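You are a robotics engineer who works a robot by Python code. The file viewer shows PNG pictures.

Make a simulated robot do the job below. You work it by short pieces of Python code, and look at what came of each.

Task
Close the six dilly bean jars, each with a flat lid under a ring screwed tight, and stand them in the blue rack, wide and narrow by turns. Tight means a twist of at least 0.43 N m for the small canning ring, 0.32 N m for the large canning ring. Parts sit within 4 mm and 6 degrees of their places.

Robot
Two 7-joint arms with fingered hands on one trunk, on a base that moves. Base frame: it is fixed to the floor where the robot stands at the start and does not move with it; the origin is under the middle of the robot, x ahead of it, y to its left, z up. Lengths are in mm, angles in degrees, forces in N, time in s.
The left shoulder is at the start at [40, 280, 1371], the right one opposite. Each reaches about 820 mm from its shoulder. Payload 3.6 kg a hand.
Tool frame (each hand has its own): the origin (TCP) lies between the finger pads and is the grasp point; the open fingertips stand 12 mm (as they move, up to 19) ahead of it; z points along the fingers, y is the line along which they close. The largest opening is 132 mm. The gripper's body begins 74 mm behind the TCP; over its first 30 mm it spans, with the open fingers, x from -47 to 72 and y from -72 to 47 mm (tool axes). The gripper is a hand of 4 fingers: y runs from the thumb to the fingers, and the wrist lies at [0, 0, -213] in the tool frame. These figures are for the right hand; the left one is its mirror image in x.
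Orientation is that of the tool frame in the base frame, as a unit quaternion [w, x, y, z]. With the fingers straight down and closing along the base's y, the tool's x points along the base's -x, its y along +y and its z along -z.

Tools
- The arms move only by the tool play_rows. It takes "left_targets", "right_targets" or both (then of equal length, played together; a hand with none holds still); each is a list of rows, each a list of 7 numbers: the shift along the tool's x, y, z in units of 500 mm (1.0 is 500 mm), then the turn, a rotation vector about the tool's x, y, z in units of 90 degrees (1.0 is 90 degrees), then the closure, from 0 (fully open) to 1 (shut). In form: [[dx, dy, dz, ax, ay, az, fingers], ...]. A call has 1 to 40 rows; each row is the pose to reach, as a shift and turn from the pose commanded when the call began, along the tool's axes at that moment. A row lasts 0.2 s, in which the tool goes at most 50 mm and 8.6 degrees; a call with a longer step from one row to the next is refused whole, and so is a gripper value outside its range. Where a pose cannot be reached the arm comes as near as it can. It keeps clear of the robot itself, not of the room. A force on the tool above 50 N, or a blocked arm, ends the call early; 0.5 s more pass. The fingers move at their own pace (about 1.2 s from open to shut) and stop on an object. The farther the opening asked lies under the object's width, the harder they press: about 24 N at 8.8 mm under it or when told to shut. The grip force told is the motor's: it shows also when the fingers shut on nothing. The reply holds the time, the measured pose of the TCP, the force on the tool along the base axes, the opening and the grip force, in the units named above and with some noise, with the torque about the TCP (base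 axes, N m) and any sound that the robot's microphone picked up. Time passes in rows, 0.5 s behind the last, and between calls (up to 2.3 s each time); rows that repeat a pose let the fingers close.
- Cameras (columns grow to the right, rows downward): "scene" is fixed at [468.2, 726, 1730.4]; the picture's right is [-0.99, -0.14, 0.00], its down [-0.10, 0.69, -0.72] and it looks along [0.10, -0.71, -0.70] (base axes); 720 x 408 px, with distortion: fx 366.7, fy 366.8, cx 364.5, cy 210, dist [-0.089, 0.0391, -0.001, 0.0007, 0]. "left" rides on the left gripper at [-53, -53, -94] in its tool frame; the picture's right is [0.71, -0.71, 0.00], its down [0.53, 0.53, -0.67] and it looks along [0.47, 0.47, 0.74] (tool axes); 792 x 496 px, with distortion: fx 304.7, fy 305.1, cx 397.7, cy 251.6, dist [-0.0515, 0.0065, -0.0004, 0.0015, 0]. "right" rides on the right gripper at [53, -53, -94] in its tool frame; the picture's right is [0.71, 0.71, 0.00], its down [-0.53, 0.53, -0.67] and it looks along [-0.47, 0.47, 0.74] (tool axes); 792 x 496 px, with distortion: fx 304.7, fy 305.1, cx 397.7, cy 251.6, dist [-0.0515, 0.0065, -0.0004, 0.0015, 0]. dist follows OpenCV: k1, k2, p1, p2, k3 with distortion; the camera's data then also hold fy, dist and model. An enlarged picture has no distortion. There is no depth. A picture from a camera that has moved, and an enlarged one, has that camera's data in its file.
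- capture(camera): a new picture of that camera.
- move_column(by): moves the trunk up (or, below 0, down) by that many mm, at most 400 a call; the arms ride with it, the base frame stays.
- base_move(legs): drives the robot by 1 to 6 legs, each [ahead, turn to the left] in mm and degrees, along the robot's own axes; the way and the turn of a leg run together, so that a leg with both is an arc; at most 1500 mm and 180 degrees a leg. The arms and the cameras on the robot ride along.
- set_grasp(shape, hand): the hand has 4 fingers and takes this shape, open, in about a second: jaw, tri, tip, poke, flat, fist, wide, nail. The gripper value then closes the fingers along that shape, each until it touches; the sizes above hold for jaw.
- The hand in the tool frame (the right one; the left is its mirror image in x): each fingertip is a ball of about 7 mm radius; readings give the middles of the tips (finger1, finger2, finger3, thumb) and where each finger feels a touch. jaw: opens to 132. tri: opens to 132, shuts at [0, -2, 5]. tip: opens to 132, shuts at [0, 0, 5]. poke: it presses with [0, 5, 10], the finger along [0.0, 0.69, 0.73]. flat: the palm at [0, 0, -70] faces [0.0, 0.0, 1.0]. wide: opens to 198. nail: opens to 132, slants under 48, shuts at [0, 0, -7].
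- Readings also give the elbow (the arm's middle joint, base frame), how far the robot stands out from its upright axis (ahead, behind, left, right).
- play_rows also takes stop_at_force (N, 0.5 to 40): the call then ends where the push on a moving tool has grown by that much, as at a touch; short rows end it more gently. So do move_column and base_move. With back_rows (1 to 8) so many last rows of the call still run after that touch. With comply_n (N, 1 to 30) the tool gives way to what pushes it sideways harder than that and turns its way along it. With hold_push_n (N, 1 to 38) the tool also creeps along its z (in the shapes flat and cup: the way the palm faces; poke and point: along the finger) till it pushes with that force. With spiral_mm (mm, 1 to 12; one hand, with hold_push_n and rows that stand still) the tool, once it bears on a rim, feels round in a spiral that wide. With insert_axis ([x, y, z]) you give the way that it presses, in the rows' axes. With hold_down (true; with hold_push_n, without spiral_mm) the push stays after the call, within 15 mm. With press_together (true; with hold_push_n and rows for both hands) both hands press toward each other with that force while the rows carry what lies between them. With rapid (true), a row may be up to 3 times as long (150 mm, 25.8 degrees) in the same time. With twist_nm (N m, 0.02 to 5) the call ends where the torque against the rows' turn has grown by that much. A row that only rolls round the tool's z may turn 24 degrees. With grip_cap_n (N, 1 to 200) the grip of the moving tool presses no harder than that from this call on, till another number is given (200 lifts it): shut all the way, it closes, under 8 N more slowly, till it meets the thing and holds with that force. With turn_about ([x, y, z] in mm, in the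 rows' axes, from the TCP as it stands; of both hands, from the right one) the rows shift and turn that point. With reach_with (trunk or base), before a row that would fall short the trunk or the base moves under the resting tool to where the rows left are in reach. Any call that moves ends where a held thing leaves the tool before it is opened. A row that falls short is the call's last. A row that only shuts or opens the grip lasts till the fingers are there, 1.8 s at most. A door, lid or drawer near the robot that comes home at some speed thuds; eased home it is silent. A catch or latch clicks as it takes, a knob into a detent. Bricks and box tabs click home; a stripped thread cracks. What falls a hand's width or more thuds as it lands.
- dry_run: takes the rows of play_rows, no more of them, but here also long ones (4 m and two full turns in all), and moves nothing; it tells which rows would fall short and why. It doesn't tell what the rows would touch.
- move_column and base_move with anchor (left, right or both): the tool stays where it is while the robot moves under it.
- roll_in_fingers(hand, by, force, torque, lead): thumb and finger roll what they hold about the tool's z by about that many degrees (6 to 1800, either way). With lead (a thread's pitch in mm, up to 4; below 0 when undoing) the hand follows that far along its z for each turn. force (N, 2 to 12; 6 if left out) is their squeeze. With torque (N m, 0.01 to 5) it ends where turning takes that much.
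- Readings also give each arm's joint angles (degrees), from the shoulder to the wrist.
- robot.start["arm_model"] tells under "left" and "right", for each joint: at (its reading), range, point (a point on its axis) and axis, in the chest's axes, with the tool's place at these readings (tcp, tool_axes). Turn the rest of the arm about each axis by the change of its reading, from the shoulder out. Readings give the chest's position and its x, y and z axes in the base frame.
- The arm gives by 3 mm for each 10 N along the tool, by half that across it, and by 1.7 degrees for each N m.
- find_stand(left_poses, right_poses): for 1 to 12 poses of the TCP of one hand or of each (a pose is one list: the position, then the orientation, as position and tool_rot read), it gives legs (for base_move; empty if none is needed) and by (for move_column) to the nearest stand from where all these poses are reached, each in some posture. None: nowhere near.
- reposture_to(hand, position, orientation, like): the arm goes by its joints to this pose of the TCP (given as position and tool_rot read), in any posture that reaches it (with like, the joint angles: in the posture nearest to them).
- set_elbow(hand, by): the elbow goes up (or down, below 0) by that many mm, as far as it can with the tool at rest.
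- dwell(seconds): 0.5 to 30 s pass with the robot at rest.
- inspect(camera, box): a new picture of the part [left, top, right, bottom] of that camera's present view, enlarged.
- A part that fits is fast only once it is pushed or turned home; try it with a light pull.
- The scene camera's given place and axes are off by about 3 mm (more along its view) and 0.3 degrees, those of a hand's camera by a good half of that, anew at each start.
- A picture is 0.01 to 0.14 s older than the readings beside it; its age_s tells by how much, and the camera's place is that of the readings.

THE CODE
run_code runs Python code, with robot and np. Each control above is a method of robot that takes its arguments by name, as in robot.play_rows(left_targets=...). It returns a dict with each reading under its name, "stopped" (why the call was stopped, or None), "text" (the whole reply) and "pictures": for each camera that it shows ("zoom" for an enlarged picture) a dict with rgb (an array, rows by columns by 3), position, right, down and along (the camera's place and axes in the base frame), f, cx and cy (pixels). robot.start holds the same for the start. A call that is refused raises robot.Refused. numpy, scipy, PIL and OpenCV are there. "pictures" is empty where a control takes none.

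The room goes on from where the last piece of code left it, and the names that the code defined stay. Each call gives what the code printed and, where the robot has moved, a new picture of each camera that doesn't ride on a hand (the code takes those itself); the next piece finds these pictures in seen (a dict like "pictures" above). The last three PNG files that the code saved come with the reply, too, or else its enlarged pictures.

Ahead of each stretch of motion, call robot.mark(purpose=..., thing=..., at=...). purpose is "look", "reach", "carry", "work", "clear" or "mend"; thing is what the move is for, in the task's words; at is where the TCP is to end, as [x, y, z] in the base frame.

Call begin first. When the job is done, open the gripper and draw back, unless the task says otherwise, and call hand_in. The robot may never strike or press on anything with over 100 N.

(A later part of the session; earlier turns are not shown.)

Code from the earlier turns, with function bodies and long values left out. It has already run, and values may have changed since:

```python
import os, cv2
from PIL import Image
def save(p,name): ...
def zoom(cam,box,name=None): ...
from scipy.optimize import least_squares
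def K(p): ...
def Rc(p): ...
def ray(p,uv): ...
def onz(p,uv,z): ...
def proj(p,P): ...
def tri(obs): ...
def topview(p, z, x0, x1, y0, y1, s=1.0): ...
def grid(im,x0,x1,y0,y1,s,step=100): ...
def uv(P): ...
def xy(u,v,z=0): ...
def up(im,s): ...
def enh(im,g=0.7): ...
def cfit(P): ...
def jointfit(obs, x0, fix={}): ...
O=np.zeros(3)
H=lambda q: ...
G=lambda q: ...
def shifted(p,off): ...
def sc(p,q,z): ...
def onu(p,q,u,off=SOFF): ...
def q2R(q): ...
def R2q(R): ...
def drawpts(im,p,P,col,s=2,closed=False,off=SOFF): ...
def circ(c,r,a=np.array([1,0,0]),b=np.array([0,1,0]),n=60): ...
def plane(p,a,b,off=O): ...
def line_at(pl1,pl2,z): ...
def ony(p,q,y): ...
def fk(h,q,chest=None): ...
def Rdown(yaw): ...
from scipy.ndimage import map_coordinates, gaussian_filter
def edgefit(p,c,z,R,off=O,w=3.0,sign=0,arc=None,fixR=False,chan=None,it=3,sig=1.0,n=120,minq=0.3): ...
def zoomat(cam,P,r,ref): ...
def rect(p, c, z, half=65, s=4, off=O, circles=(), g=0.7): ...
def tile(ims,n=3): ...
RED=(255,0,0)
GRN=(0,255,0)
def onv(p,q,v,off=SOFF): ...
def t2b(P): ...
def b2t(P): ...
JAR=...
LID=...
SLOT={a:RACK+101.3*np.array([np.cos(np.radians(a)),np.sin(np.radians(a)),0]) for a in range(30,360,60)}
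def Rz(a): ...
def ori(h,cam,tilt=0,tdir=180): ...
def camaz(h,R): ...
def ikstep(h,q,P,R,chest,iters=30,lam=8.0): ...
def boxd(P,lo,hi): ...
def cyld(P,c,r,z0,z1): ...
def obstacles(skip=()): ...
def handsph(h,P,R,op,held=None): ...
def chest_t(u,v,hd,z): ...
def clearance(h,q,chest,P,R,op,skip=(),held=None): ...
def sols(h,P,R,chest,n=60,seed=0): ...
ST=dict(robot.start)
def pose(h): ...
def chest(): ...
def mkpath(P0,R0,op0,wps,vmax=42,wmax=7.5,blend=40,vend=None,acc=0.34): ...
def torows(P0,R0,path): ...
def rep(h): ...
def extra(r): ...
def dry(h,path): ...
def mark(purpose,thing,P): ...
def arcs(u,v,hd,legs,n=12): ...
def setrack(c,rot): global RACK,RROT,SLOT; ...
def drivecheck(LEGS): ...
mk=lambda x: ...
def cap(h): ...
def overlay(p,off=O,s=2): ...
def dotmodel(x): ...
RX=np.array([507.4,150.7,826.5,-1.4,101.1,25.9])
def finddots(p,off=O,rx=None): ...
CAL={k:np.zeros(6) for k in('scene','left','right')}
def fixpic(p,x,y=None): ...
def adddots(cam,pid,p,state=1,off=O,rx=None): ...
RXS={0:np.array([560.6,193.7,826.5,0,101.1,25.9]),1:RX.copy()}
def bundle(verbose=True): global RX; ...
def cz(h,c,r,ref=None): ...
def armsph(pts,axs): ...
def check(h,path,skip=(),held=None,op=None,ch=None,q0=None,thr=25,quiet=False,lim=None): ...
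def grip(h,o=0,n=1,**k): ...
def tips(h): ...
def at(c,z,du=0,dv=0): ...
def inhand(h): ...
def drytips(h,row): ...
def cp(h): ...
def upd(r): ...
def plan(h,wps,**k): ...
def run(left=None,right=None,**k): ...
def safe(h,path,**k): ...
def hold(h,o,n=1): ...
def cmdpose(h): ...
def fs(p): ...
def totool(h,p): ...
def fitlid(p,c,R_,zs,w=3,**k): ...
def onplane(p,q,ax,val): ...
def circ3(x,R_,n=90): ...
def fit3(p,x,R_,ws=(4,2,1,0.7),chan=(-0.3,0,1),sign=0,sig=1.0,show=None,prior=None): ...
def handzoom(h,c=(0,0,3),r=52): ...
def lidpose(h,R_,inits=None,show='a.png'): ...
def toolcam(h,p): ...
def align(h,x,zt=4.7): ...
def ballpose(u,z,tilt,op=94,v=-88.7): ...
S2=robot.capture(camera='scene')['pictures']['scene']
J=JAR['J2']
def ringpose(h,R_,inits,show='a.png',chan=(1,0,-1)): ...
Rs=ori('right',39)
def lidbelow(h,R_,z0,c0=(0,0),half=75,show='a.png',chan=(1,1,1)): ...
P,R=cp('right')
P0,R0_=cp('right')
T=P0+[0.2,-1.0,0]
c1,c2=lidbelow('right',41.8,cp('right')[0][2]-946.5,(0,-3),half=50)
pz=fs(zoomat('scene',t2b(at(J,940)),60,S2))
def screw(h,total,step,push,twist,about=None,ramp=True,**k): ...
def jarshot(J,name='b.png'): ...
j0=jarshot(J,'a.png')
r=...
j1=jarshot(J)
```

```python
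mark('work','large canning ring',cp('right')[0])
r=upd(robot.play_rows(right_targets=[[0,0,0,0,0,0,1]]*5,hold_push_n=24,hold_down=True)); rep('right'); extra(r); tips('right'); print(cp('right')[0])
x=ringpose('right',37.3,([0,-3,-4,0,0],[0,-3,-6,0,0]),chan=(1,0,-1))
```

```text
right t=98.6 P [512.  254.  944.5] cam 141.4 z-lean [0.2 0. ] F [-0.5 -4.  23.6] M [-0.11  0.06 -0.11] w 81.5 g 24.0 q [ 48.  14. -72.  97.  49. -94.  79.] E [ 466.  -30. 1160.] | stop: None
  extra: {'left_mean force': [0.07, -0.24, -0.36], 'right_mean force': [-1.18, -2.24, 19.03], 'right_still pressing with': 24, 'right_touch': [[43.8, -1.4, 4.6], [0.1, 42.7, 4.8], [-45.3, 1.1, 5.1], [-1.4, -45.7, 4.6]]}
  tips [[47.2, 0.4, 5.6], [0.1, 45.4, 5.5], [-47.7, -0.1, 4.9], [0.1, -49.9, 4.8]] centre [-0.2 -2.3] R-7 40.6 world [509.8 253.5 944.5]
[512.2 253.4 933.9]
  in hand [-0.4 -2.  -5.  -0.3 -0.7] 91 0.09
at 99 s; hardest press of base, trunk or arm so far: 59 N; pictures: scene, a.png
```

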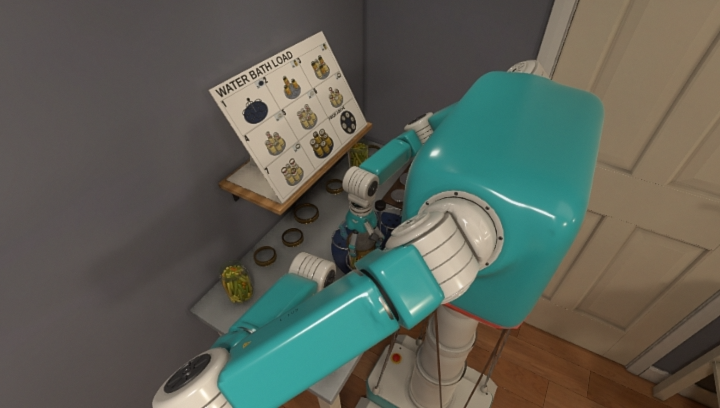

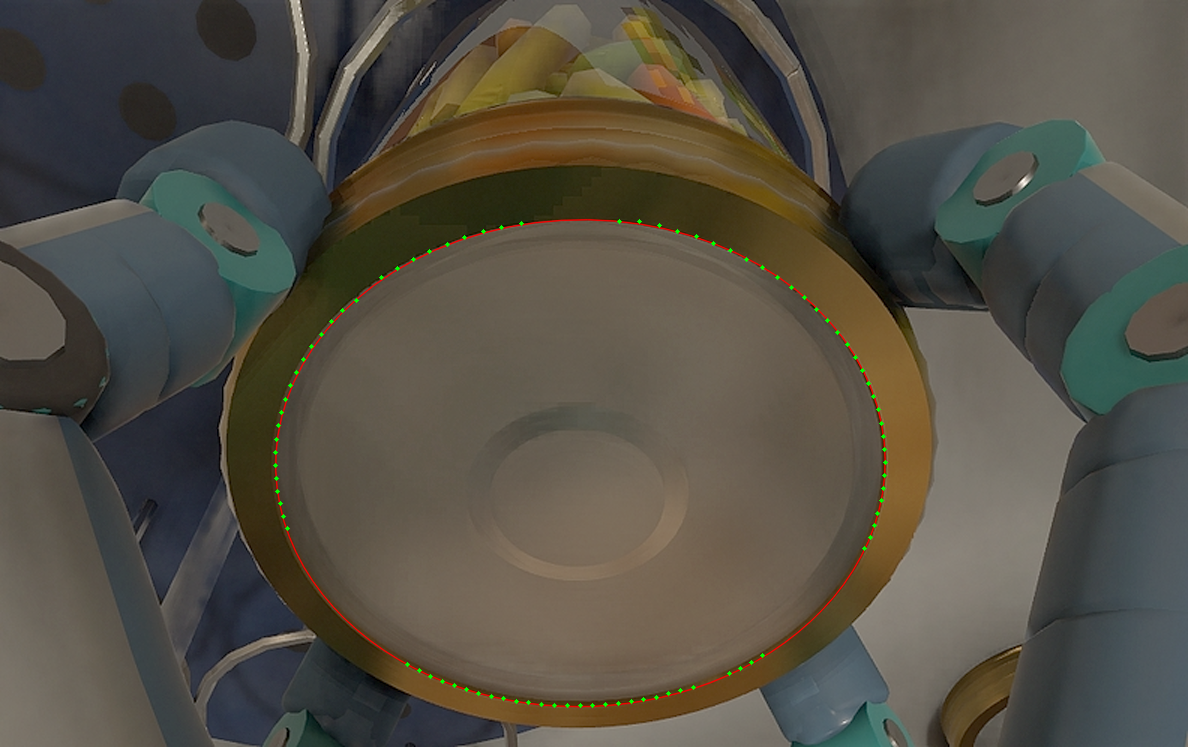

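```python
mark('work','large canning ring',cp('right')[0])
r=screw('right',12,3,24,0.55,about=[0,-2.3,0],ramp=False,hold_down=True); j2=jarshot(J)
```

```text
right t=100.1 P [511.6 253.8 944.3] cam 130.7 z-lean [0.4 0.1] F [ 1.2 -4.3 23.2] M [-0.14  0.15  0.53] w 81.7 g 24.6 q [ 46.  13. -70.  98.  47. -95.  88.] E [ 457.  -29. 1148.] | stop: None
  extra: {'right_still pressing with': 24, 'right_touch': [[43.8, -0.3, 5.9], [-0.1, 42.5, 5.1], [-43.9, 0.2, 4.6], [0.5, -46.7, 5.4]]}
  tips [[47.2, 0.4, 5.6], [0.1, 45.4, 5.5], [-47.7, -0.1, 4.9], [0.1, -49.9, 4.8]] centre [-0.2 -2.3] R-7 40.6 world [509.4 253.7 944.3]
  turned 10.7, sank 0.2, cmd [512.3 252.9 933.1]
at 100 s; hardest press of base, trunk or arm so far: 59 N; pictures: scene, b.png
```

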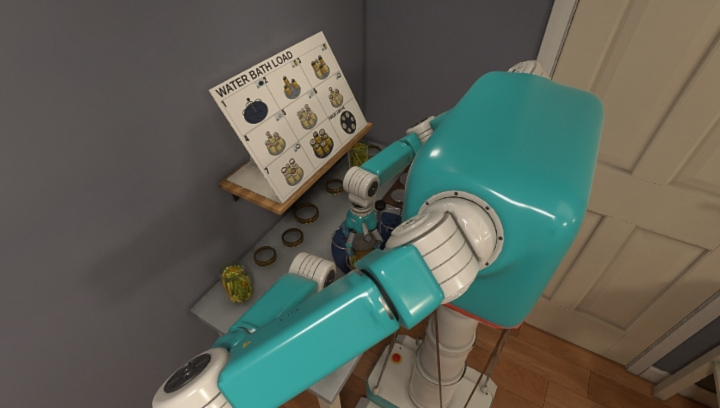

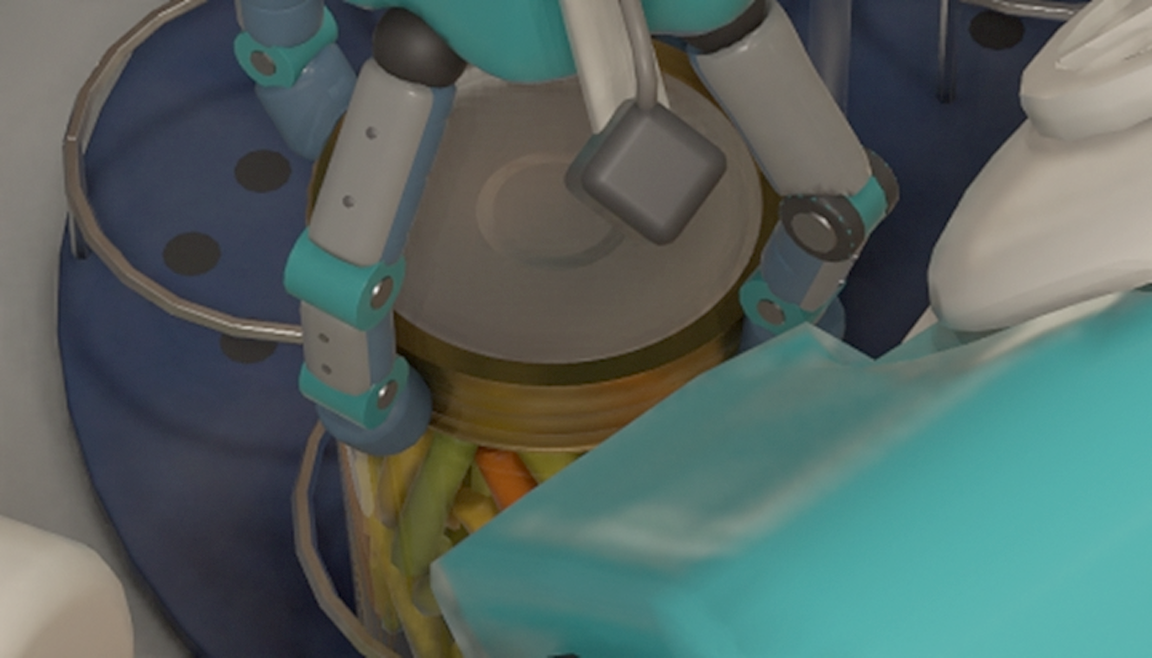

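```python
r=screw('right',2.5,1.25,24,0.3,about=[0,-2.3,0],ramp=False,hold_down=True); j2=jarshot(J)
```

```text
right t=100.8 P [511.7 254.  944.3] cam 128.5 z-lean [0.1 0.1] F [-2.4 -3.1 22. ] M [-0.09  0.05  0.52] w 81.6 g 24.3 q [ 46.  13. -69.  97.  47. -96.  90.] E [ 460.  -29. 1149.] | stop: None
  extra: {'right_still pressing with': 24, 'right_touch': [[43.7, 0.1, 5.3], [0.3, 42.0, 5.6], [-44.3, 0.0, 4.3], [-0.1, -45.8, 5.0]]}
  tips [[47.2, 0.4, 5.6], [0.1, 45.4, 5.5], [-47.7, -0.1, 4.9], [0.1, -49.9, 4.8]] centre [-0.2 -2.3] R-7 40.6 world [509.4 254.  944.3]
  turned 2.2, sank 0.0, cmd [512.3 252.9 933.1]
at 101 s; hardest press of base, trunk or arm so far: 59 N; pictures: scene, b.png
```

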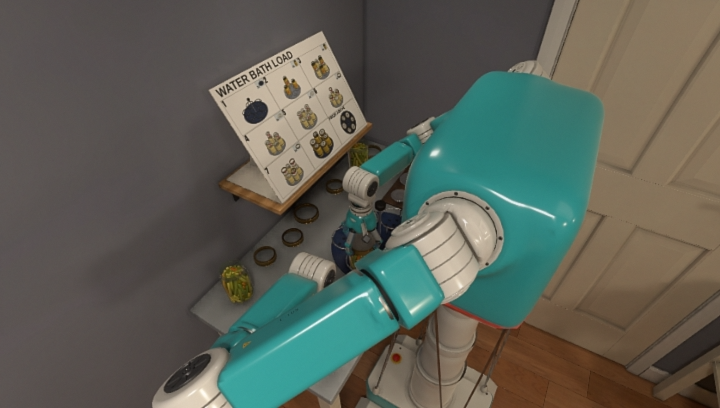

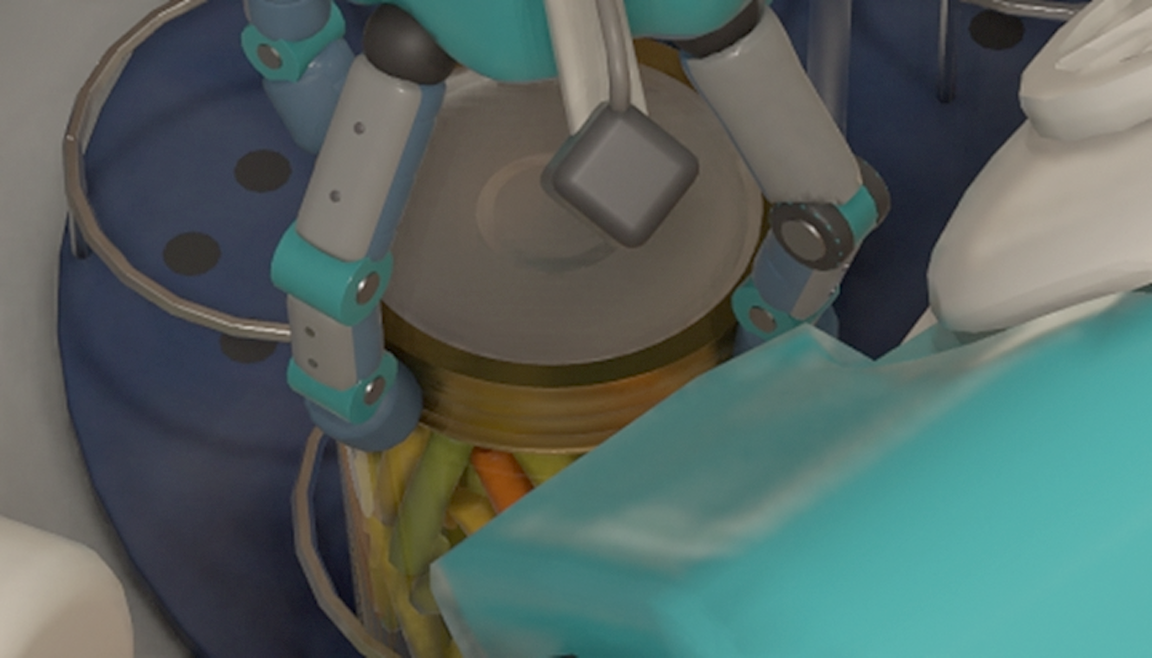

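```python
def unwrap(p,c,r,z0,z1,a0,a1,s=10):
    A,Z=np.meshgrid(np.radians(np.arange(a0,a1,1/s)),np.arange(z1,z0,-0.15))
    P=np.stack([c[0]+r*np.cos(A),c[1]+r*np.sin(A),Z],-1).reshape(-1,3); q=proj(p,t2b(P)).astype(np.float32)
    return cv2.remap(p['rgb'],q[:,0].reshape(A.shape),q[:,1].reshape(A.shape),cv2.INTER_CUBIC)
us=[unwrap(p,J,37,885,922,70,125) for p in (j0,j1,j2)]
def shift(a,b,m=120):
    t=a[20:130,170:380].astype(np.float32); res=cv2.matchTemplate(b[10:140].astype(np.float32),t,cv2.TM_CCOEFF_NORMED); _,mx,_,loc=cv2.minMaxLoc(res); return (loc[0]-170)/10,round(mx,2)
print(shift(us[0],us[1]),shift(us[1],us[2]))
Image.fromarray(enh(np.vstack(us))).save('b.png')
x=ringpose('right',37.3,([0,-2,-5,0,0],),chan=(1,0,-1))
```

```text
(-2.8, 0.56) (2.5, 0.66)
  in hand [-0.5 -2.2 -5.  -0.9 -0. ] 88 0.09
at 101 s; hardest press of base, trunk or arm so far: 59 N; pictures: b.png, a.png
```

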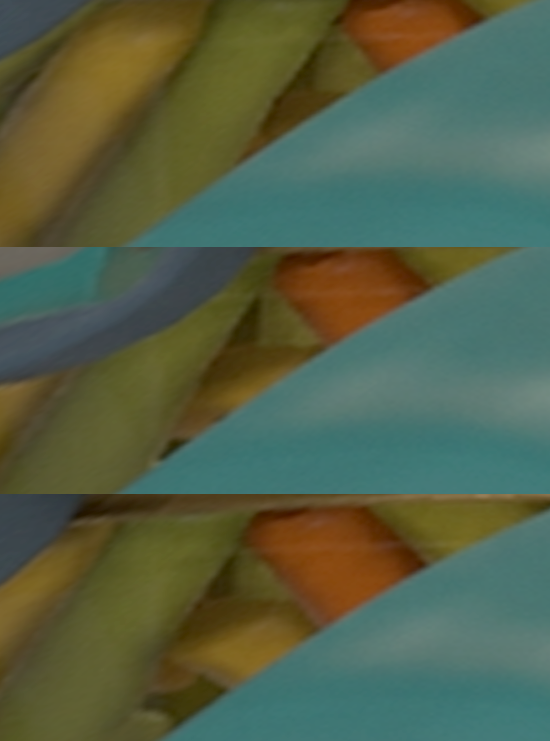

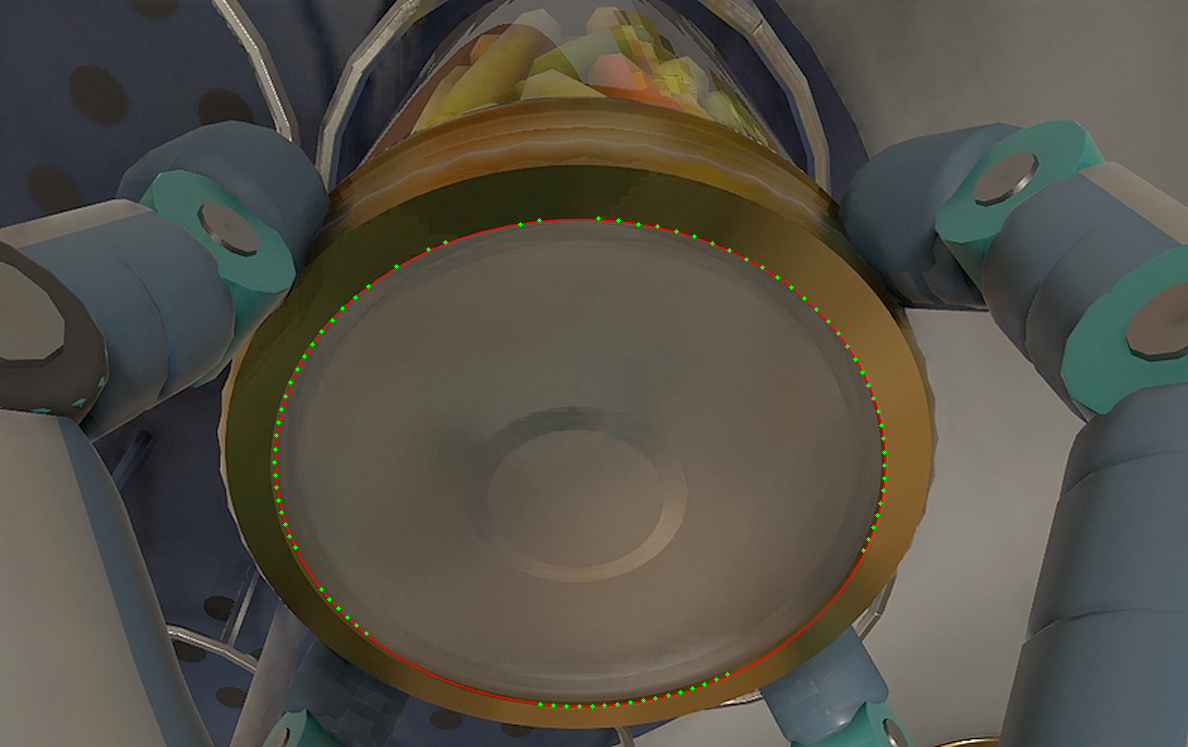

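```python
import inspect as _i
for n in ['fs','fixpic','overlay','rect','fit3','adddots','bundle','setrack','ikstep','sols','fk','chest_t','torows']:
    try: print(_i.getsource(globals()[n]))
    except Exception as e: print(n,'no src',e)
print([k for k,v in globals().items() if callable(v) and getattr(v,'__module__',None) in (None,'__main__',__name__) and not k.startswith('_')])
p=robot.capture(camera='scene')['pictures']['scene']
from PIL import Image
Image.fromarray(p['rgb']).resize((1440,816),Image.LANCZOS).save('a.png')
```

```text
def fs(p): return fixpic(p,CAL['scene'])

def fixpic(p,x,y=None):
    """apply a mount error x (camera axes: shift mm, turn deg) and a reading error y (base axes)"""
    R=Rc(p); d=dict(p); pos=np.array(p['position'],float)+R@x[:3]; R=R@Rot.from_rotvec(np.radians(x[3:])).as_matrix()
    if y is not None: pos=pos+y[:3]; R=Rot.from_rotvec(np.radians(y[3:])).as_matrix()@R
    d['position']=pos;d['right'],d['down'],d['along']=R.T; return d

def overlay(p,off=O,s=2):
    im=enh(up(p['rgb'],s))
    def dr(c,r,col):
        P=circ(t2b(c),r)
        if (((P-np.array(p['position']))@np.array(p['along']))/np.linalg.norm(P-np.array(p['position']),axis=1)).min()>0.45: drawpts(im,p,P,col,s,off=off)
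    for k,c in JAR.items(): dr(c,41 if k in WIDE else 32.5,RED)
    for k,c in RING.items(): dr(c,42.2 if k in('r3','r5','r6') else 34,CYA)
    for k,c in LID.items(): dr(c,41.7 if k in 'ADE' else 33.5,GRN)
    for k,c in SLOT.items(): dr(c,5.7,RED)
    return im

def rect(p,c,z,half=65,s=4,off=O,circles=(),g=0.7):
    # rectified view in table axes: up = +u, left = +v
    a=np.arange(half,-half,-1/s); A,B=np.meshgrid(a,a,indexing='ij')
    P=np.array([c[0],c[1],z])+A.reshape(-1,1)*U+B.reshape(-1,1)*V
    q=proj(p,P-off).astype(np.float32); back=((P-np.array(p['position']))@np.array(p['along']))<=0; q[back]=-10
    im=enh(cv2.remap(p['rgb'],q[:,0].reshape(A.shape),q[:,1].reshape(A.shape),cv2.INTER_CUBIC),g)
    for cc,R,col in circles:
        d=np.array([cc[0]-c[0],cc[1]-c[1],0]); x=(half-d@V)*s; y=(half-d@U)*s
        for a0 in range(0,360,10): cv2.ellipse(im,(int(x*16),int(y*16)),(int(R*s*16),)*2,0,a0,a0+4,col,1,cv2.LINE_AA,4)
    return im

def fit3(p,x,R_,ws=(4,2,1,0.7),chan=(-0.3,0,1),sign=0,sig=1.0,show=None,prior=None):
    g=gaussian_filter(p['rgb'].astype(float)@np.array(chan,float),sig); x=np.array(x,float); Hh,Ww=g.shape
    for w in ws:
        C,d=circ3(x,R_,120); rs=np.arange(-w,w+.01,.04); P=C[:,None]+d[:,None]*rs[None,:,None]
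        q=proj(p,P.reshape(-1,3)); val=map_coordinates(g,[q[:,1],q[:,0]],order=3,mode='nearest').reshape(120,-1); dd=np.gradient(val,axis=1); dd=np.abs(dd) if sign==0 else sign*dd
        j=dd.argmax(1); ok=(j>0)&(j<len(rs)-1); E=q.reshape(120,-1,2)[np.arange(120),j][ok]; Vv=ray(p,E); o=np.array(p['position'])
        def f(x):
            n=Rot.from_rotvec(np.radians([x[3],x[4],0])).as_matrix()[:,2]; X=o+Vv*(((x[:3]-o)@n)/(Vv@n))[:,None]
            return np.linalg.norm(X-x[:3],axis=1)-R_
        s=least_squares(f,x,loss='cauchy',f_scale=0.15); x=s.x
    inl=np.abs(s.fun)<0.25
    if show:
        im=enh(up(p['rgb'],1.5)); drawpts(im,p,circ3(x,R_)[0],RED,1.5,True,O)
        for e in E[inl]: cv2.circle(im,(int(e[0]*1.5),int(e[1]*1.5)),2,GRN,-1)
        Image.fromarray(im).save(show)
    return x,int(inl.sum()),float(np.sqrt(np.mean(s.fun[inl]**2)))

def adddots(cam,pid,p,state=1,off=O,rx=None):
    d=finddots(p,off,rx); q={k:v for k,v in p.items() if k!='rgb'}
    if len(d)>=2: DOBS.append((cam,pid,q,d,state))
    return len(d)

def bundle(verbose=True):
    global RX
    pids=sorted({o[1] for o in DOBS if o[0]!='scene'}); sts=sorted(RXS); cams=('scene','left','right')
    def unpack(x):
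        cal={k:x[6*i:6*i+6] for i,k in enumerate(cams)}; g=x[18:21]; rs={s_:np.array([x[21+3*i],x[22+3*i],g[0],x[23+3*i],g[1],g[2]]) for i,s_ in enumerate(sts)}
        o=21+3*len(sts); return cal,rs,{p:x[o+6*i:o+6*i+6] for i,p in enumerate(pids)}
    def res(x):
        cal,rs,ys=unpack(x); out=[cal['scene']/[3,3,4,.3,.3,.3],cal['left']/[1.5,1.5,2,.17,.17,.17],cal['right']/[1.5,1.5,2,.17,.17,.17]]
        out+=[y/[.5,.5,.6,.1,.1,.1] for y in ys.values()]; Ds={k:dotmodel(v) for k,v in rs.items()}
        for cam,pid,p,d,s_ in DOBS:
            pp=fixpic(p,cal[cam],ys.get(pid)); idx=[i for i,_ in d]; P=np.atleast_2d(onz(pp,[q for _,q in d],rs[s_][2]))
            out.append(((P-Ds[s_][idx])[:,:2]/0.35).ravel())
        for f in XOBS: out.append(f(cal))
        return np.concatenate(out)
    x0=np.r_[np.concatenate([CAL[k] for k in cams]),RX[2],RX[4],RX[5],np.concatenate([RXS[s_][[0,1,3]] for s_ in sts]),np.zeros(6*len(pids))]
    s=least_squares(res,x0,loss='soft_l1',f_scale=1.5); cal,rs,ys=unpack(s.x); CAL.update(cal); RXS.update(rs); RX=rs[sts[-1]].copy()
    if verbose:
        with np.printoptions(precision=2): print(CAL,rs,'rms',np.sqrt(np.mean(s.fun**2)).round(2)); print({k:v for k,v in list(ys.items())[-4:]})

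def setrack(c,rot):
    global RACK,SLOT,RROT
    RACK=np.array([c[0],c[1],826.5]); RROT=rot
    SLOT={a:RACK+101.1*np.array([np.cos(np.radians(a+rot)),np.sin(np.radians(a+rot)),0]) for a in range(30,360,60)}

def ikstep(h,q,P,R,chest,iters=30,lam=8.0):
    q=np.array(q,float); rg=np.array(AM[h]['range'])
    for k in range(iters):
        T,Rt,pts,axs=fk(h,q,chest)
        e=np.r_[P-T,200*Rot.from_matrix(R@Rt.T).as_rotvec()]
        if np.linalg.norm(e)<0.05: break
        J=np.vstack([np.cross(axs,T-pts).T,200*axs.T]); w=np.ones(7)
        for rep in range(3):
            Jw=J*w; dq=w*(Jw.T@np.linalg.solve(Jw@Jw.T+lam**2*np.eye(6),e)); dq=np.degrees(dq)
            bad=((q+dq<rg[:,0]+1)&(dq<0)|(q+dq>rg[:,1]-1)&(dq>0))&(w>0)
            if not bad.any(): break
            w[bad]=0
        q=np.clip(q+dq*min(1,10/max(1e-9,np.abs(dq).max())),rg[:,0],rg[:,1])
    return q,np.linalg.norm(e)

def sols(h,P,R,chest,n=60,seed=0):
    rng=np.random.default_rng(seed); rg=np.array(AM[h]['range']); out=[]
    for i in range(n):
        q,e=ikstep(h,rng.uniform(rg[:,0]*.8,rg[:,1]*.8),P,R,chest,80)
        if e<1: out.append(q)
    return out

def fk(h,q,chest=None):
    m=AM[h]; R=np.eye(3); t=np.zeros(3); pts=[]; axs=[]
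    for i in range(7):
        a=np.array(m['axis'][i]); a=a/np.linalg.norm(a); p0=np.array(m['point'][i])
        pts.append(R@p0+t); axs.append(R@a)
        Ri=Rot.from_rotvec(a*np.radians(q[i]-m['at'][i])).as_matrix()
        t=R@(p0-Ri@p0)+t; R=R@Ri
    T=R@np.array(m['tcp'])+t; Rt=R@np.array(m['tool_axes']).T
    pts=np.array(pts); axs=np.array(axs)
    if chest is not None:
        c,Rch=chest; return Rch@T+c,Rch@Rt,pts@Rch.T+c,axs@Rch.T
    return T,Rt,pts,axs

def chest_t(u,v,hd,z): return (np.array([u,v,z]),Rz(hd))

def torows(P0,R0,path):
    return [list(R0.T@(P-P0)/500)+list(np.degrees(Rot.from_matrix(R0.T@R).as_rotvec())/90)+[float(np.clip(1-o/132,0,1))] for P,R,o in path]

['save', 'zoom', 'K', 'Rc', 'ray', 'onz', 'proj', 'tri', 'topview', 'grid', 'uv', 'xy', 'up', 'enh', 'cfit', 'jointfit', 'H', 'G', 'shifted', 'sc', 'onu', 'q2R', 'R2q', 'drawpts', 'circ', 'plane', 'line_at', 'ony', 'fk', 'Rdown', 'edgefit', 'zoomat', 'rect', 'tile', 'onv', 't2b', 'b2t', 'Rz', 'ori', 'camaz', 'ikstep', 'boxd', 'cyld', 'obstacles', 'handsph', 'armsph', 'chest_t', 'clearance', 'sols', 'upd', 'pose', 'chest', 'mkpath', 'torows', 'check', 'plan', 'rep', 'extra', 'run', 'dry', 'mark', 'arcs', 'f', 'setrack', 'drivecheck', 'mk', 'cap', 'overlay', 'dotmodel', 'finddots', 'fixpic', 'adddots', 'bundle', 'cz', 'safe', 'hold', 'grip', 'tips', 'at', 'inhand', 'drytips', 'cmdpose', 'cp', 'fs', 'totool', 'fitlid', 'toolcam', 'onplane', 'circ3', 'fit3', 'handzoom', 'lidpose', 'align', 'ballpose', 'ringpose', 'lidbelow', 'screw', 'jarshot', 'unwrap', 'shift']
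at 101 s; hardest press of base, trunk or arm so far: 59 N; pictures: a.png
```

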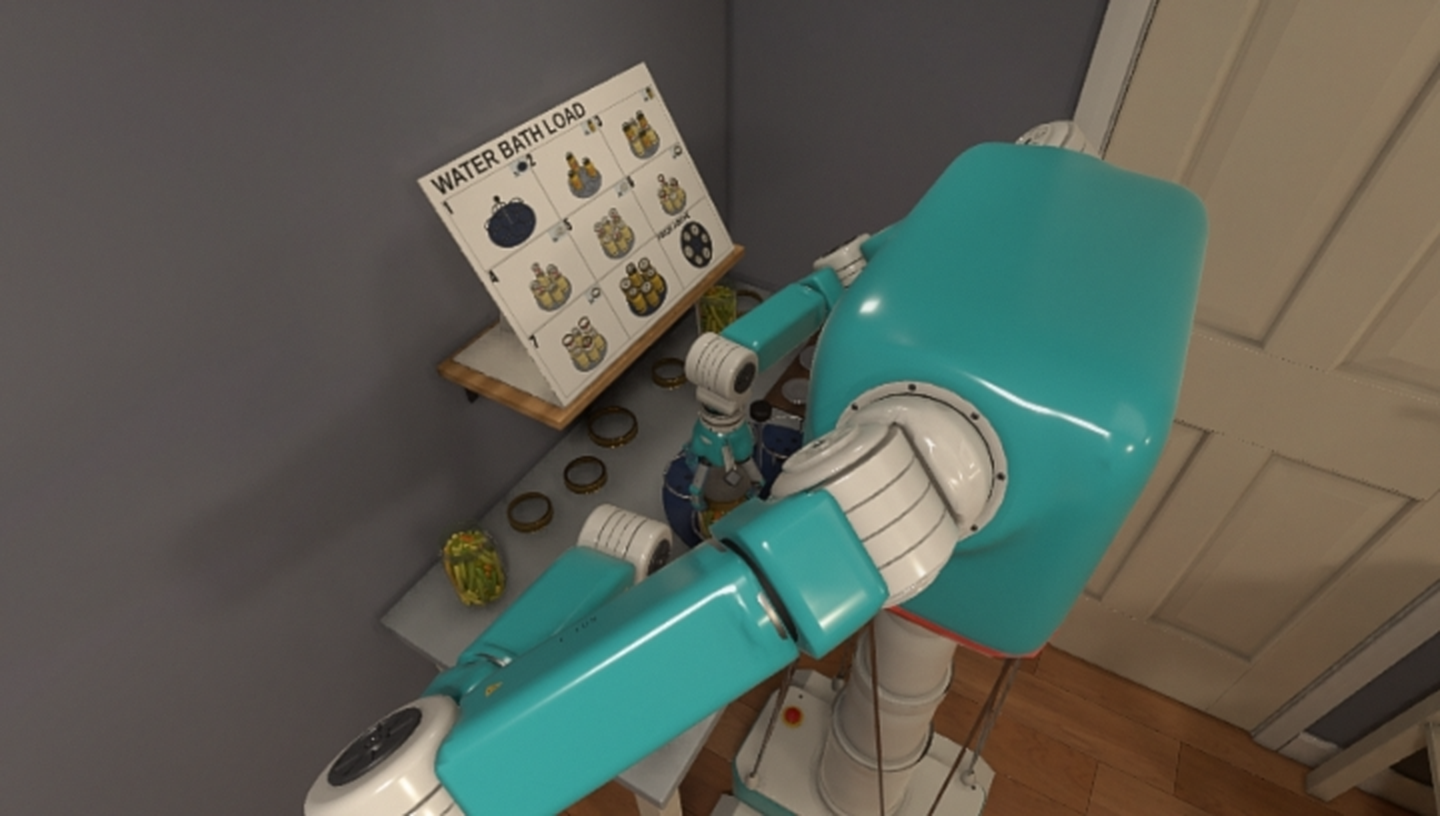

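```python
P0,R0=cp('right'); print(P0,camaz('right',R0),pose('right')[0])
def swivel(h,P,R,ch=None,n=150):
    ch=ch or chest(); out=[]
    for q in sols(h,P,R,ch,n):
        c,pts=clearance(h,q,ch,P,R,90); out.append((pts[3].round(0),q.round(0),{k:(round(v[0]),v[1]) for k,v in c.items() if v[0]<45 and v[1] in('elbow','upper','forearm','wrist')}))
    out.sort(key=lambda x:x[0][2]); last=None
    for o in out:
        if last is None or np.linalg.norm(o[0]-last)>35: print('  ',*o); last=o[0]
swivel('right',at(LID['C'],846),ori('right',180))
Pa=pose('right')[0]
pr=plan('right',[(at(Pa,1030),R0,98,40),(np.array([440,130,1040.]),ori('right',150),90,60),(np.array([450,-60,990.]),ori('right',175),80,60),(at(LID['C'],875),ori('right',180),78)])
check('right',pr,skip=('J2',))
r=robot.dry_run(right_targets=torows(P0,R0,pr)); print(r['text'])
```

```text
[512.3 252.9 933.1] 127.10622118615484 [511.7 254.  944.3]
   [ 207.  -36. 1044.] [ -6.   1.  29. 103.   3. -99. -76.] {}
   [ 185.  -79. 1051.] [-10.  10.  20. 103.  13. -97. -66.] {}
   [ 169. -138. 1071.] [-13.  22.   8. 102.  24. -93. -52.] {}
   [ 168. -194. 1102.] [ -13.   35.   -3.  102. -146.   86.  140.] {}
   [ 405.   90. 1126.] [ 44. -22. 103. 104. 143.  81.  51.] {}
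   [ 188. -253. 1152.] [-10.  51. -18. 103.  44. -75. -27.] {}
   [ 212. -281. 1188.] [ -5.  60. -30. 103.  50. -67. -19.] {'rightwall': (25, 'elbow')}
   [ 241. -298. 1221.] [   2.   68.  -44.  103. -126.   59.  168.] {'rightwall': (8, 'elbow')}
   [ 512.   34. 1236.] [ 73.  -2. 147. 103. 128.  56.  24.] {}
   [ 272. -306. 1250.] [ 13.  73. -60. 104.  56. -52.  -5.] {'rightwall': (0, 'elbow')}
   [ 302. -307. 1275.] [ 25.  76. -77. 104.  57. -45.   1.] {'rightwall': (-1, 'elbow')}
   [ 341. -301. 1300.] [ 41.  76. -99. 104.  57. -36.   9.] {'rightwall': (5, 'elbow')}
   [ 372. -290. 1317.] [  53.   74. -116.  104. -125.   30. -163.] {'rightwall': (16, 'elbow')}
   [ 413. -267. 1334.] [  66.   68. -135.  103. -131.   21. -148.] {'rightwall': (39, 'elbow')}
   [ 442. -244. 1343.] [  72.   62. -146.  103. -144.   16. -129.] {}
 plan right 17 rows; q [ 20.  79. -68. 109.  59. -50.  -1.] elbow [ 285. -314. 1286.] {'rightwall': (-9, 'elbow', 14), 'knob': (12, 'finger', 3)} BAD [('rightwall', 'elbow', 11, 10), ('rightwall', 'elbow', -1, 11), ('rightwall', 'elbow', -7, 12)]
every row is in reach
right fingertips at the last pose, as now bent (base frame): [[334.0, -298.0, 870.0], [394.0, -324.0, 870.0], [371.0, -386.0, 870.0], [306.0, -361.0, 870.0]]
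at 101 s; hardest press of base, trunk or arm so far: 59 N; pictures: scene
```

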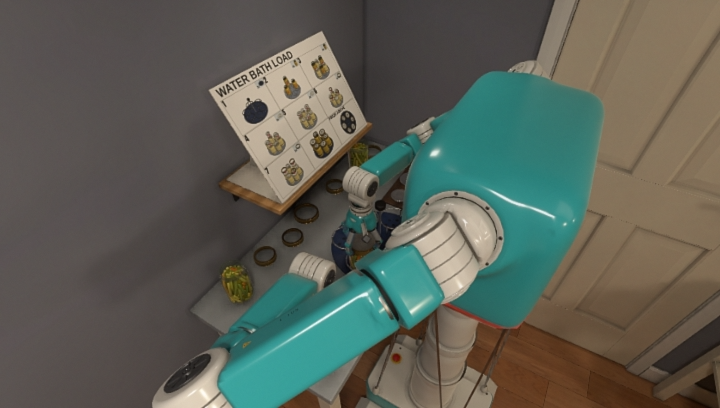

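```python
Pa=pose('right')[0]
for caz in (180,90,0):
  for u1 in (425,590):
    for z1 in (985,):
        c0=127.1; f_=lambda t:c0+(caz-c0)*t
        pr=plan('right',[(at(Pa,z1),R0,98,15),(np.array([u1,225,z1]),ori('right',f_(.15)),90,40),(np.array([u1,100,z1-15]),ori('right',f_(.4)),80,60),(np.array([u1-20*(u1>500),-60,920.]),ori('right',f_(.8)),80,60),(at(LID['C'],875),ori('right',caz),78)])
        print(caz,u1,z1,end=' ');check('right',pr,skip=('J2',))
for k in 'DEF':
    for zc in (1355,1250):
        print(k,zc); swivel('right',at(LID[k],846),ori('right',180),chest_t(199.5,267,-1,zc),80)
```

```text
180 425 985  plan right 16 rows; q [ 32.  81. -85. 109.  59. -44.   4.] elbow [ 311. -312. 1306.] {'rightwall': (-6, 'elbow', 15), 'knob': (6, 'finger', 5)} BAD [('knob', 'finger', 6, 5), ('rightwall', 'elbow', 17, 10), ('rightwall', 'elbow', 5, 11)]
180 590 985  plan right 17 rows; q [ 20.  79. -68. 109.  59. -50.  -1.] elbow [ 284. -314. 1285.] {'rightwall': (-8, 'elbow', 16), 'knob': (4, 'finger', 5)} BAD [('knob', 'finger', 4, 5), ('rightwall', 'elbow', 22, 12), ('rightwall', 'elbow', 8, 13)]
90 425 985  plan right 16 rows; q [ 10.  76. -54. 109.  58. -55.  84.] elbow [ 261. -313. 1264.] {'rightwall': (-7, 'elbow', 15), 'knob': (10, 'finger', 5)} BAD [('rightwall', 'elbow', 20, 10), ('rightwall', 'elbow', 7, 11), ('rightwall', 'elbow', -1, 12)]
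90 590 985  plan right 17 rows; q [  2.  72. -43. 109.  56. -61.  80.] elbow [ 240. -307. 1242.] {'rightwall': (-1, 'elbow', 16), 'knob': (9, 'finger', 5)} BAD [('rightwall', 'elbow', 18, 13), ('rightwall', 'elbow', 7, 14), ('rightwall', 'elbow', 1, 15)]
0 425 985  plan right 21 rows; q [-10.  56. -19. 108.  48. -76. 157.] elbow [ 190. -271. 1174.] {'knob': (14, 'finger', 8)} ok []
0 590 985  plan right 21 rows; q [-11.  52. -15. 108.  46. -80. 154.] elbow [ 183. -259. 1160.] {'knob': (15, 'finger', 2)} ok []
D 1355
   [ 268. -128. 1069.] [  5.  20.  10.  85.  19. -93. -55.] {}
   [ 264. -161. 1083.] [   4.   28.    1.   85. -152.   90.  132.] {}
   [ 266. -200. 1108.] [   5.   37.  -10.   85. -142.   85.  141.] {}
   [ 277. -234. 1140.] [  8.  47. -23.  85.  47. -78. -31.] {}
   [ 453.   64. 1159.] [  54.  -14.  105.   87.  -50.  -74. -118.] {}
   [ 296. -259. 1175.] [ 13.  55. -37.  86.  56. -69. -25.] {}
   [ 319. -274. 1210.] [  21.   61.  -53.   86. -117.   61.  161.] {'rightwall': (32, 'elbow')}
   [ 370. -277. 1267.] [ 41.  67. -85.  87.  74. -46. -11.] {'rightwall': (29, 'elbow')}
   [ 411. -261. 1302.] [  57.   66. -110.   87.   82.  -33.   -7.] {'rightwall': (45, 'elbow')}
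   [ 472. -212. 1336.] [  75.   55. -143.   86.  -78.   14.  171.] {}
D 1250
   [ 272. -171.  985.] [   6.   29.    8.  102. -150.  110.  134.] {}
   [ 267. -204. 1006.] [   5.   37.    1.  102.   38. -105.  -38.] {}
   [ 276. -275. 1085.] [  9.  58. -20. 102.  57. -88. -23.] {'rightwall': (31, 'elbow')}
   [ 476.   88. 1095.] [ 63. -17. 104. 103. 123.  86.  55.] {'knob': (39, 'elbow')}
   [ 281. -283. 1101.] [ 11.  62. -24. 102.  60. -84. -21.] {'rightwall': (23, 'elbow')}
   [ 296. -298. 1140.] [ 17.  69. -37. 102.  66. -76. -16.] {'rightwall': (8, 'elbow')}
   [ 323. -306. 1193.] [  31.   77.  -60.  103. -107.   64.  168.] {'rightwall': (0, 'elbow')}
   [ 364. -297. 1252.] [ 58.  81. -96. 103.  81. -49.  -7.] {'rightwall': (9, 'elbow')}
E 1355
   [ 212. -127. 1064.] [ -4.  18.  31.  89.  18. -95. -77.] {}
   [ 187. -176. 1089.] [  -9.   29.   18.   88. -149.   89.  115.] {}
   [ 179. -205. 1109.] [-11.  37.  10.  88.  38. -85. -59.] {}
   [ 446.  -11. 1138.] [ 48.  -1. 112.  90. 136.  78.  42.] {}
   [ 178. -242. 1142.] [-12.  47.  -0.  88.  47. -77. -51.] {'rightwall': (29, 'wrist')}
   [ 188. -271. 1176.] [-11.  56. -12.  88.  55. -69. -44.] {'rightwall': (29, 'wrist')}
   [ 203. -291. 1208.] [ -8.  64. -23.  88.  61. -62. -39.] {'rightwall': (15, 'elbow')}
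   [ 252. -314. 1267.] [   8.   77.  -54.   89. -107.   45.  150.] {'rightwall': (-8, 'elbow')}
   [ 280. -316. 1290.] [ 20.  80. -72.  90.  77. -38. -27.] {'rightwall': (-10, 'elbow')}
   [ 332. -307. 1322.] [  45.   80. -108.   90.   85.  -24.  -23.] {'rightwall': (-1, 'elbow')}
   [ 379. -288. 1339.] [  61.   75. -134.   89.  -85.   13.  157.] {'rightwall': (18, 'elbow')}
E 1250
   [ 180. -206. 1005.] [ -11.   36.   23.  105. -142.  105.  122.] {}
   [ 167. -241. 1038.] [-14.  45.  16. 104.  47. -98. -51.] {'rightwall': (29, 'wrist')}
   [ 497.   -6. 1096.] [ 62.   1. 116. 106. 124.  86.  31.] {}
   [ 173. -304. 1135.] [-17.  68.  -2. 104.  65. -77. -37.] {'rightwall': (2, 'elbow')}
   [ 527.  -29. 1159.] [ 74.   9. 131. 106. 115.  72.  23.] {}
   [ 189. -319. 1177.] [-15.  78. -12. 104.  71. -68. -33.] {'rightwall': (-13, 'elbow')}
   [ 206. -326. 1209.] [-11.  85. -22. 105.  75. -60. -30.] {'rightwall': (-20, 'elbow')}
   [ 538.  -67. 1223.] [ 83.  20. 144. 105. 107.  57.  17.] {}
   [ 233. -329. 1245.] [   2.   92.  -42.  105. -100.   51.  153.] {'rightwall': (-23, 'elbow')}
   [ 269. -324. 1281.] [ 35.  97. -83. 106.  84. -40. -25.] {'rightwall': (-18, 'elbow')}
   [ 322. -308. 1317.] [  79.   92. -138.  105.  -90.   26.  156.] {'rightwall': (-2, 'elbow')}
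F 1355
   [ 301. -147. 1085.] [ 11.  23.  25.  70.  16. -90. -72.] {}
   [ 285. -186. 1103.] [  8.  32.  10.  70.  30. -86. -62.] {}
   [ 280. -227. 1134.] [  8.  43.  -6.  70.  45. -79. -53.] {'rightwall': (34, 'wrist')}
   [ 475.  -30. 1170.] [  54.    4.  112.   71.  -56.  -71. -123.] {}
   [ 288. -259. 1172.] [ 11.  54. -24.  70.  58. -70. -45.] {'rightwall': (34, 'wrist')}
   [ 497.  -41. 1204.] [ 62.   8. 127.  71. 114.  62.  52.] {}
   [ 303. -276. 1204.] [ 16.  61. -40.  71.  69. -62. -41.] {'rightwall': (30, 'elbow')}
   [ 332. -286. 1245.] [ 28.  68. -65.  71.  82. -51. -37.] {'rightwall': (20, 'elbow')}
   [ 378. -279. 1289.] [ 47.  69. -99.  71. 100. -36. -38.] {'rightwall': (27, 'elbow')}
   [ 413. -262. 1311.] [  60.   66. -123.   71.  118.  -26.  -44.] {'rightwall': (34, 'wrist')}
   [ 449. -234. 1324.] [  70.   59. -145.   71.  -29.   19.  116.] {}
F 1250
   [ 288. -187.  999.] [   9.   32.   21.   88. -153.  107.  117.] {}
   [ 269. -236. 1036.] [  6.  44.   7.  88.  44. -99. -51.] {'rightwall': (34, 'wrist')}
   [ 265. -274. 1082.] [   6.   57.   -7.   88. -123.   89.  138.] {'rightwall': (32, 'elbow')}
   [ 270. -293. 1116.] [  8.  65. -17.  88.  65. -81. -38.] {'rightwall': (13, 'elbow')}
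   [ 519.   -9. 1138.] [ 70.   4. 118.  89. 113.  76.  47.] {}
   [ 277. -303. 1141.] [ 11.  70. -26.  88.  70. -75. -36.] {'rightwall': (3, 'elbow')}
   [ 299. -313. 1194.] [ 23.  79. -50.  89. -99.  63. 148.] {'rightwall': (-7, 'elbow')}
   [ 320. -312. 1228.] [ 38.  83. -72.  89.  88. -54. -31.] {'rightwall': (-6, 'elbow')}
   [ 542.  -53. 1231.] [ 86.  18. 144.  88.  93.  54.  41.] {}
   [ 326. -311. 1237.] [ 42.  84. -78.  89.  90. -52. -31.] {'rightwall': (-5, 'elbow')}
   [ 367. -295. 1280.] [  69.   82. -116.   89.  -77.   39.  147.] {'rightwall': (11, 'elbow')}
at 101 s; hardest press of base, trunk or arm so far: 59 N; pictures: none, as the robot has not moved
```

```python
P0,R0=cp('right'); Pa=pose('right')[0]
mark('clear','large canning ring on the wide jar',Pa)
r=run(right=[(P0+[0,0,3.5],R0,0),(P0+[0,0,7],R0,0)])
Fz=b2t(ST['right_ft_force'])[2]; print(Fz)
if Fz>-4:
    P0,R0=cp('right'); r=run(right=[(P0,R0,98)])
print(ST['text'][-900:])
```

```text
right t=101.3 P [512.4 253.3 944.7] cam 128.3 z-lean [0. 0.] F [-0.  -1.5  9.3] M [-0.06 -0.    0.35] w 81.7 g 24.3 q [ 46.  13. -69.  98.  47. -96.  90.] E [ 460.  -29. 1149.] | stop: None
   cmd [512.3 252.9 940.1] cam 127.1
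  extra: {'right_touch': [[44.3, 0.1, 4.5], [0.0, 42.3, 5.9], [-43.3, 0.4, 5.1], [-0.4, -46.4, 5.1]]}
9.3
right t=103.9 P [512.3 253.1 942.9] cam 128.7 z-lean [-0.1 -0.1] F [ 0.1  0.7 -0.5] M [-0.   -0.02  0.01] w 96.3 g 0.1 q [ 46.  13. -69.  97.  47. -96.  90.] E [ 460.  -29. 1149.] | stop: None
   cmd [512.3 252.9 940.2] cam 127.1
  extra: {'left_mean force': [-0.3, -0.05, 0.09], 'right_mean force': [-0.51, 0.19, 0.71]}
5, 137.6, -128.1, 72.5, 97.1]
left_elbow: [660.5, 609.5, 1289.2]
right_position: [569.6, 45.7, 942.9]
right_tool_rot: [0.0, 0.857, 0.515, -0.001]
right_ft_force: [0.3, 0.6, -0.5]
right_mean force: [-0.51, 0.19, 0.71]
right_moment: [-0.01, -0.02, 0.01]
right_gripper_width: 96.3
right_grasp_force: 0.1
right_shape: jaw
right_fingertips: [[54.9, -0.8, 5.6], [0.1, 54.9, 4.8], [-55.1, 0.5, 5.2], [-0.1, -55.9, 4.8]]
right_joint angles: [45.6, 12.7, -69.1, 97.4, 46.8, -96.1, 89.5]
right_elbow: [416.2, -197.0, 1148.8]
right joints allow a turn about the tool's z of: [110.0, -280.0]
trunk travel left (down, up): [-633.0, 43.0]
robot x, y, heading: [278.7, 170.8, -22.7]
stands out: [387.0, 259.0, 614.0, 361.0]
chest position: [283.2, 174.3, 1355.1]
chest axes: [[0.9238, -0.3829, -0.0012], [0.3829, 0.9238, 0.0], [0.0012, -0.0004, 1.0]]
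hardest press of base, trunk or arm so far: 59 N
stops so far: 1
at 104 s; hardest press of base, trunk or arm so far: 59 N; pictures: scene
```

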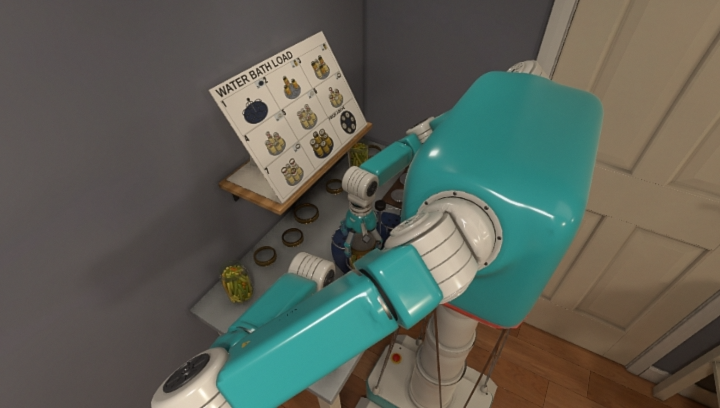

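```python
x=ringpose('right',42.2,([0,-2,-2,0,0],[0,-2,2,0,0]),show='a.png')
P0,R0=cp('right')
pr=plan('right',[(at(P0,982),R0,98,15),(np.array([596,238,984.]),ori('right',118),84,35),(np.array([598,100,950.]),ori('right',85),80,60),(np.array([560,-50,910.]),ori('right',35),80,60),(at(LID['C'],885),ori('right',0),78)])
check('right',pr,thr=50,skip=('J2',)); check('right',pr[3:],thr=50,q0=check('right',pr[:3],quiet=True))
print(robot.dry_run(right_targets=torows(P0,R0,pr))['text'][:200])
```

```text
in hand [-0.2 -1.1 -1.3 -3.1  2.7] 76 0.10
 plan right 21 rows; q [-11.  55. -15. 109.  48. -79. 156.] elbow [ 185. -266. 1170.] {'shelf': (16, 'neck', 6), 'card': (23, 'neck', 6), 'rightwall': (40, 'elbow', 20), 'knob': (17, 'finger', 0), 'rack': (28, 'finger', 14), 'lidB': (42, 'finger', 17), 'lidC': (34, 'finger', 19), 'lidD': (37, 'finger', 18), 'lidE': (45, 'finger', 20)} ok []
 plan right 18 rows; q [-11.  55. -15. 109.  48. -79. 156.] elbow [ 185. -266. 1170.] {'shelf': (16, 'neck', 3), 'card': (23, 'neck', 3), 'rightwall': (40, 'elbow', 17), 'knob': (25, 'finger', 4), 'rack': (28, 'finger', 11), 'J2': (14, 'finger', 1), 'lidB': (42, 'finger', 14), 'lidC': (34, 'finger', 16), 'lidD': (37, 'finger', 15), 'lidE': (45, 'finger', 17)} ok []
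every row is in reach
right fingertips at the last pose, as now bent (base frame): [[374.0, -392.0, 880.0], [302.0, -363.0, 880.0], [331.0, -291.0, 880.0], [404.0, -319.0, 880.0]]
at 104 s; hardest press of base, trunk or arm so far: 59 N; pictures: scene, a.png
```

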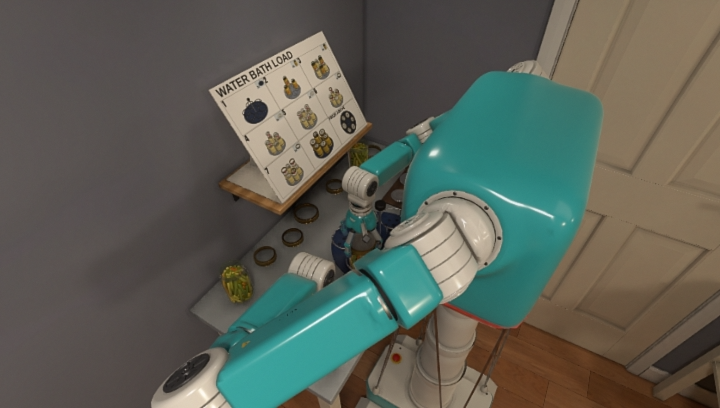

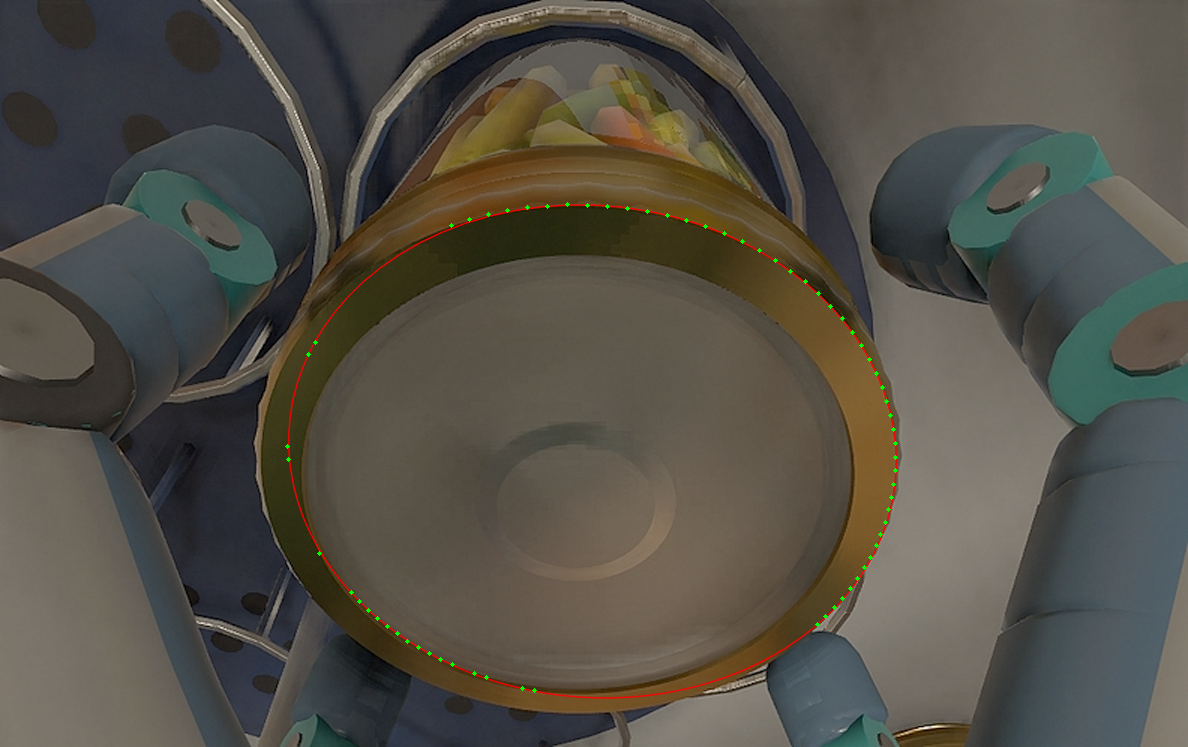

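```python
x=ringpose('right',37.3,([0,-2,-2,0,0],[0,-2,2,0,0]),show='a.png'); P,R=pose('right'); print('ring centre',P+R@x[:3])
p=cap('right'); print(adddots('right','r_rel1',p,max(RXS)))
JAR['J2']=np.array([510.,253.4,949.])
pr=plan('right',[(at(P0,984),R0,98,15),(np.array([594,238,986.]),ori('right',118),84,35),(np.array([596,100,950.]),ori('right',85),80,60),(np.array([550,-60,915.]),ori('right',25),80,60),(np.array([505,-125,905.]),ori('right',8),78)])
safe('right',pr,skip=('J2',))
mark('reach','small flat lid',at(LID['C'],846))
r=run(right=pr)
p=cap('right'); Image.fromarray(overlay(fixpic(p,CAL['right']))).save('b.png')
```

```text
in hand [-0.5 -2.3 -4.1  0.1  0. ] 87 0.08
ring centre [510.  252.8 947. ]
3
 plan right 20 rows; q [  1.  49. -22. 110.  45. -89. 156.] elbow [ 243. -245. 1145.] {'shelf': (18, 'neck', 6), 'knob': (17, 'finger', 0)} ok []
right t=108.3 P [ 507.2 -125.8  904.8] cam 8.0 z-lean [0.3 0.2] F [ 0.1 -0.4  0.1] M [-0.06  0.01 -0.01] w 78.5 g 0.1 q [  0.  49. -21. 110.  45. -89. 155.] E [ 239. -246. 1144.] | stop: None
   cmd [ 505.1 -125.1  905. ] cam 8.0
at 108 s; hardest press of base, trunk or arm so far: 59 N; pictures: scene, a.png, b.png
```

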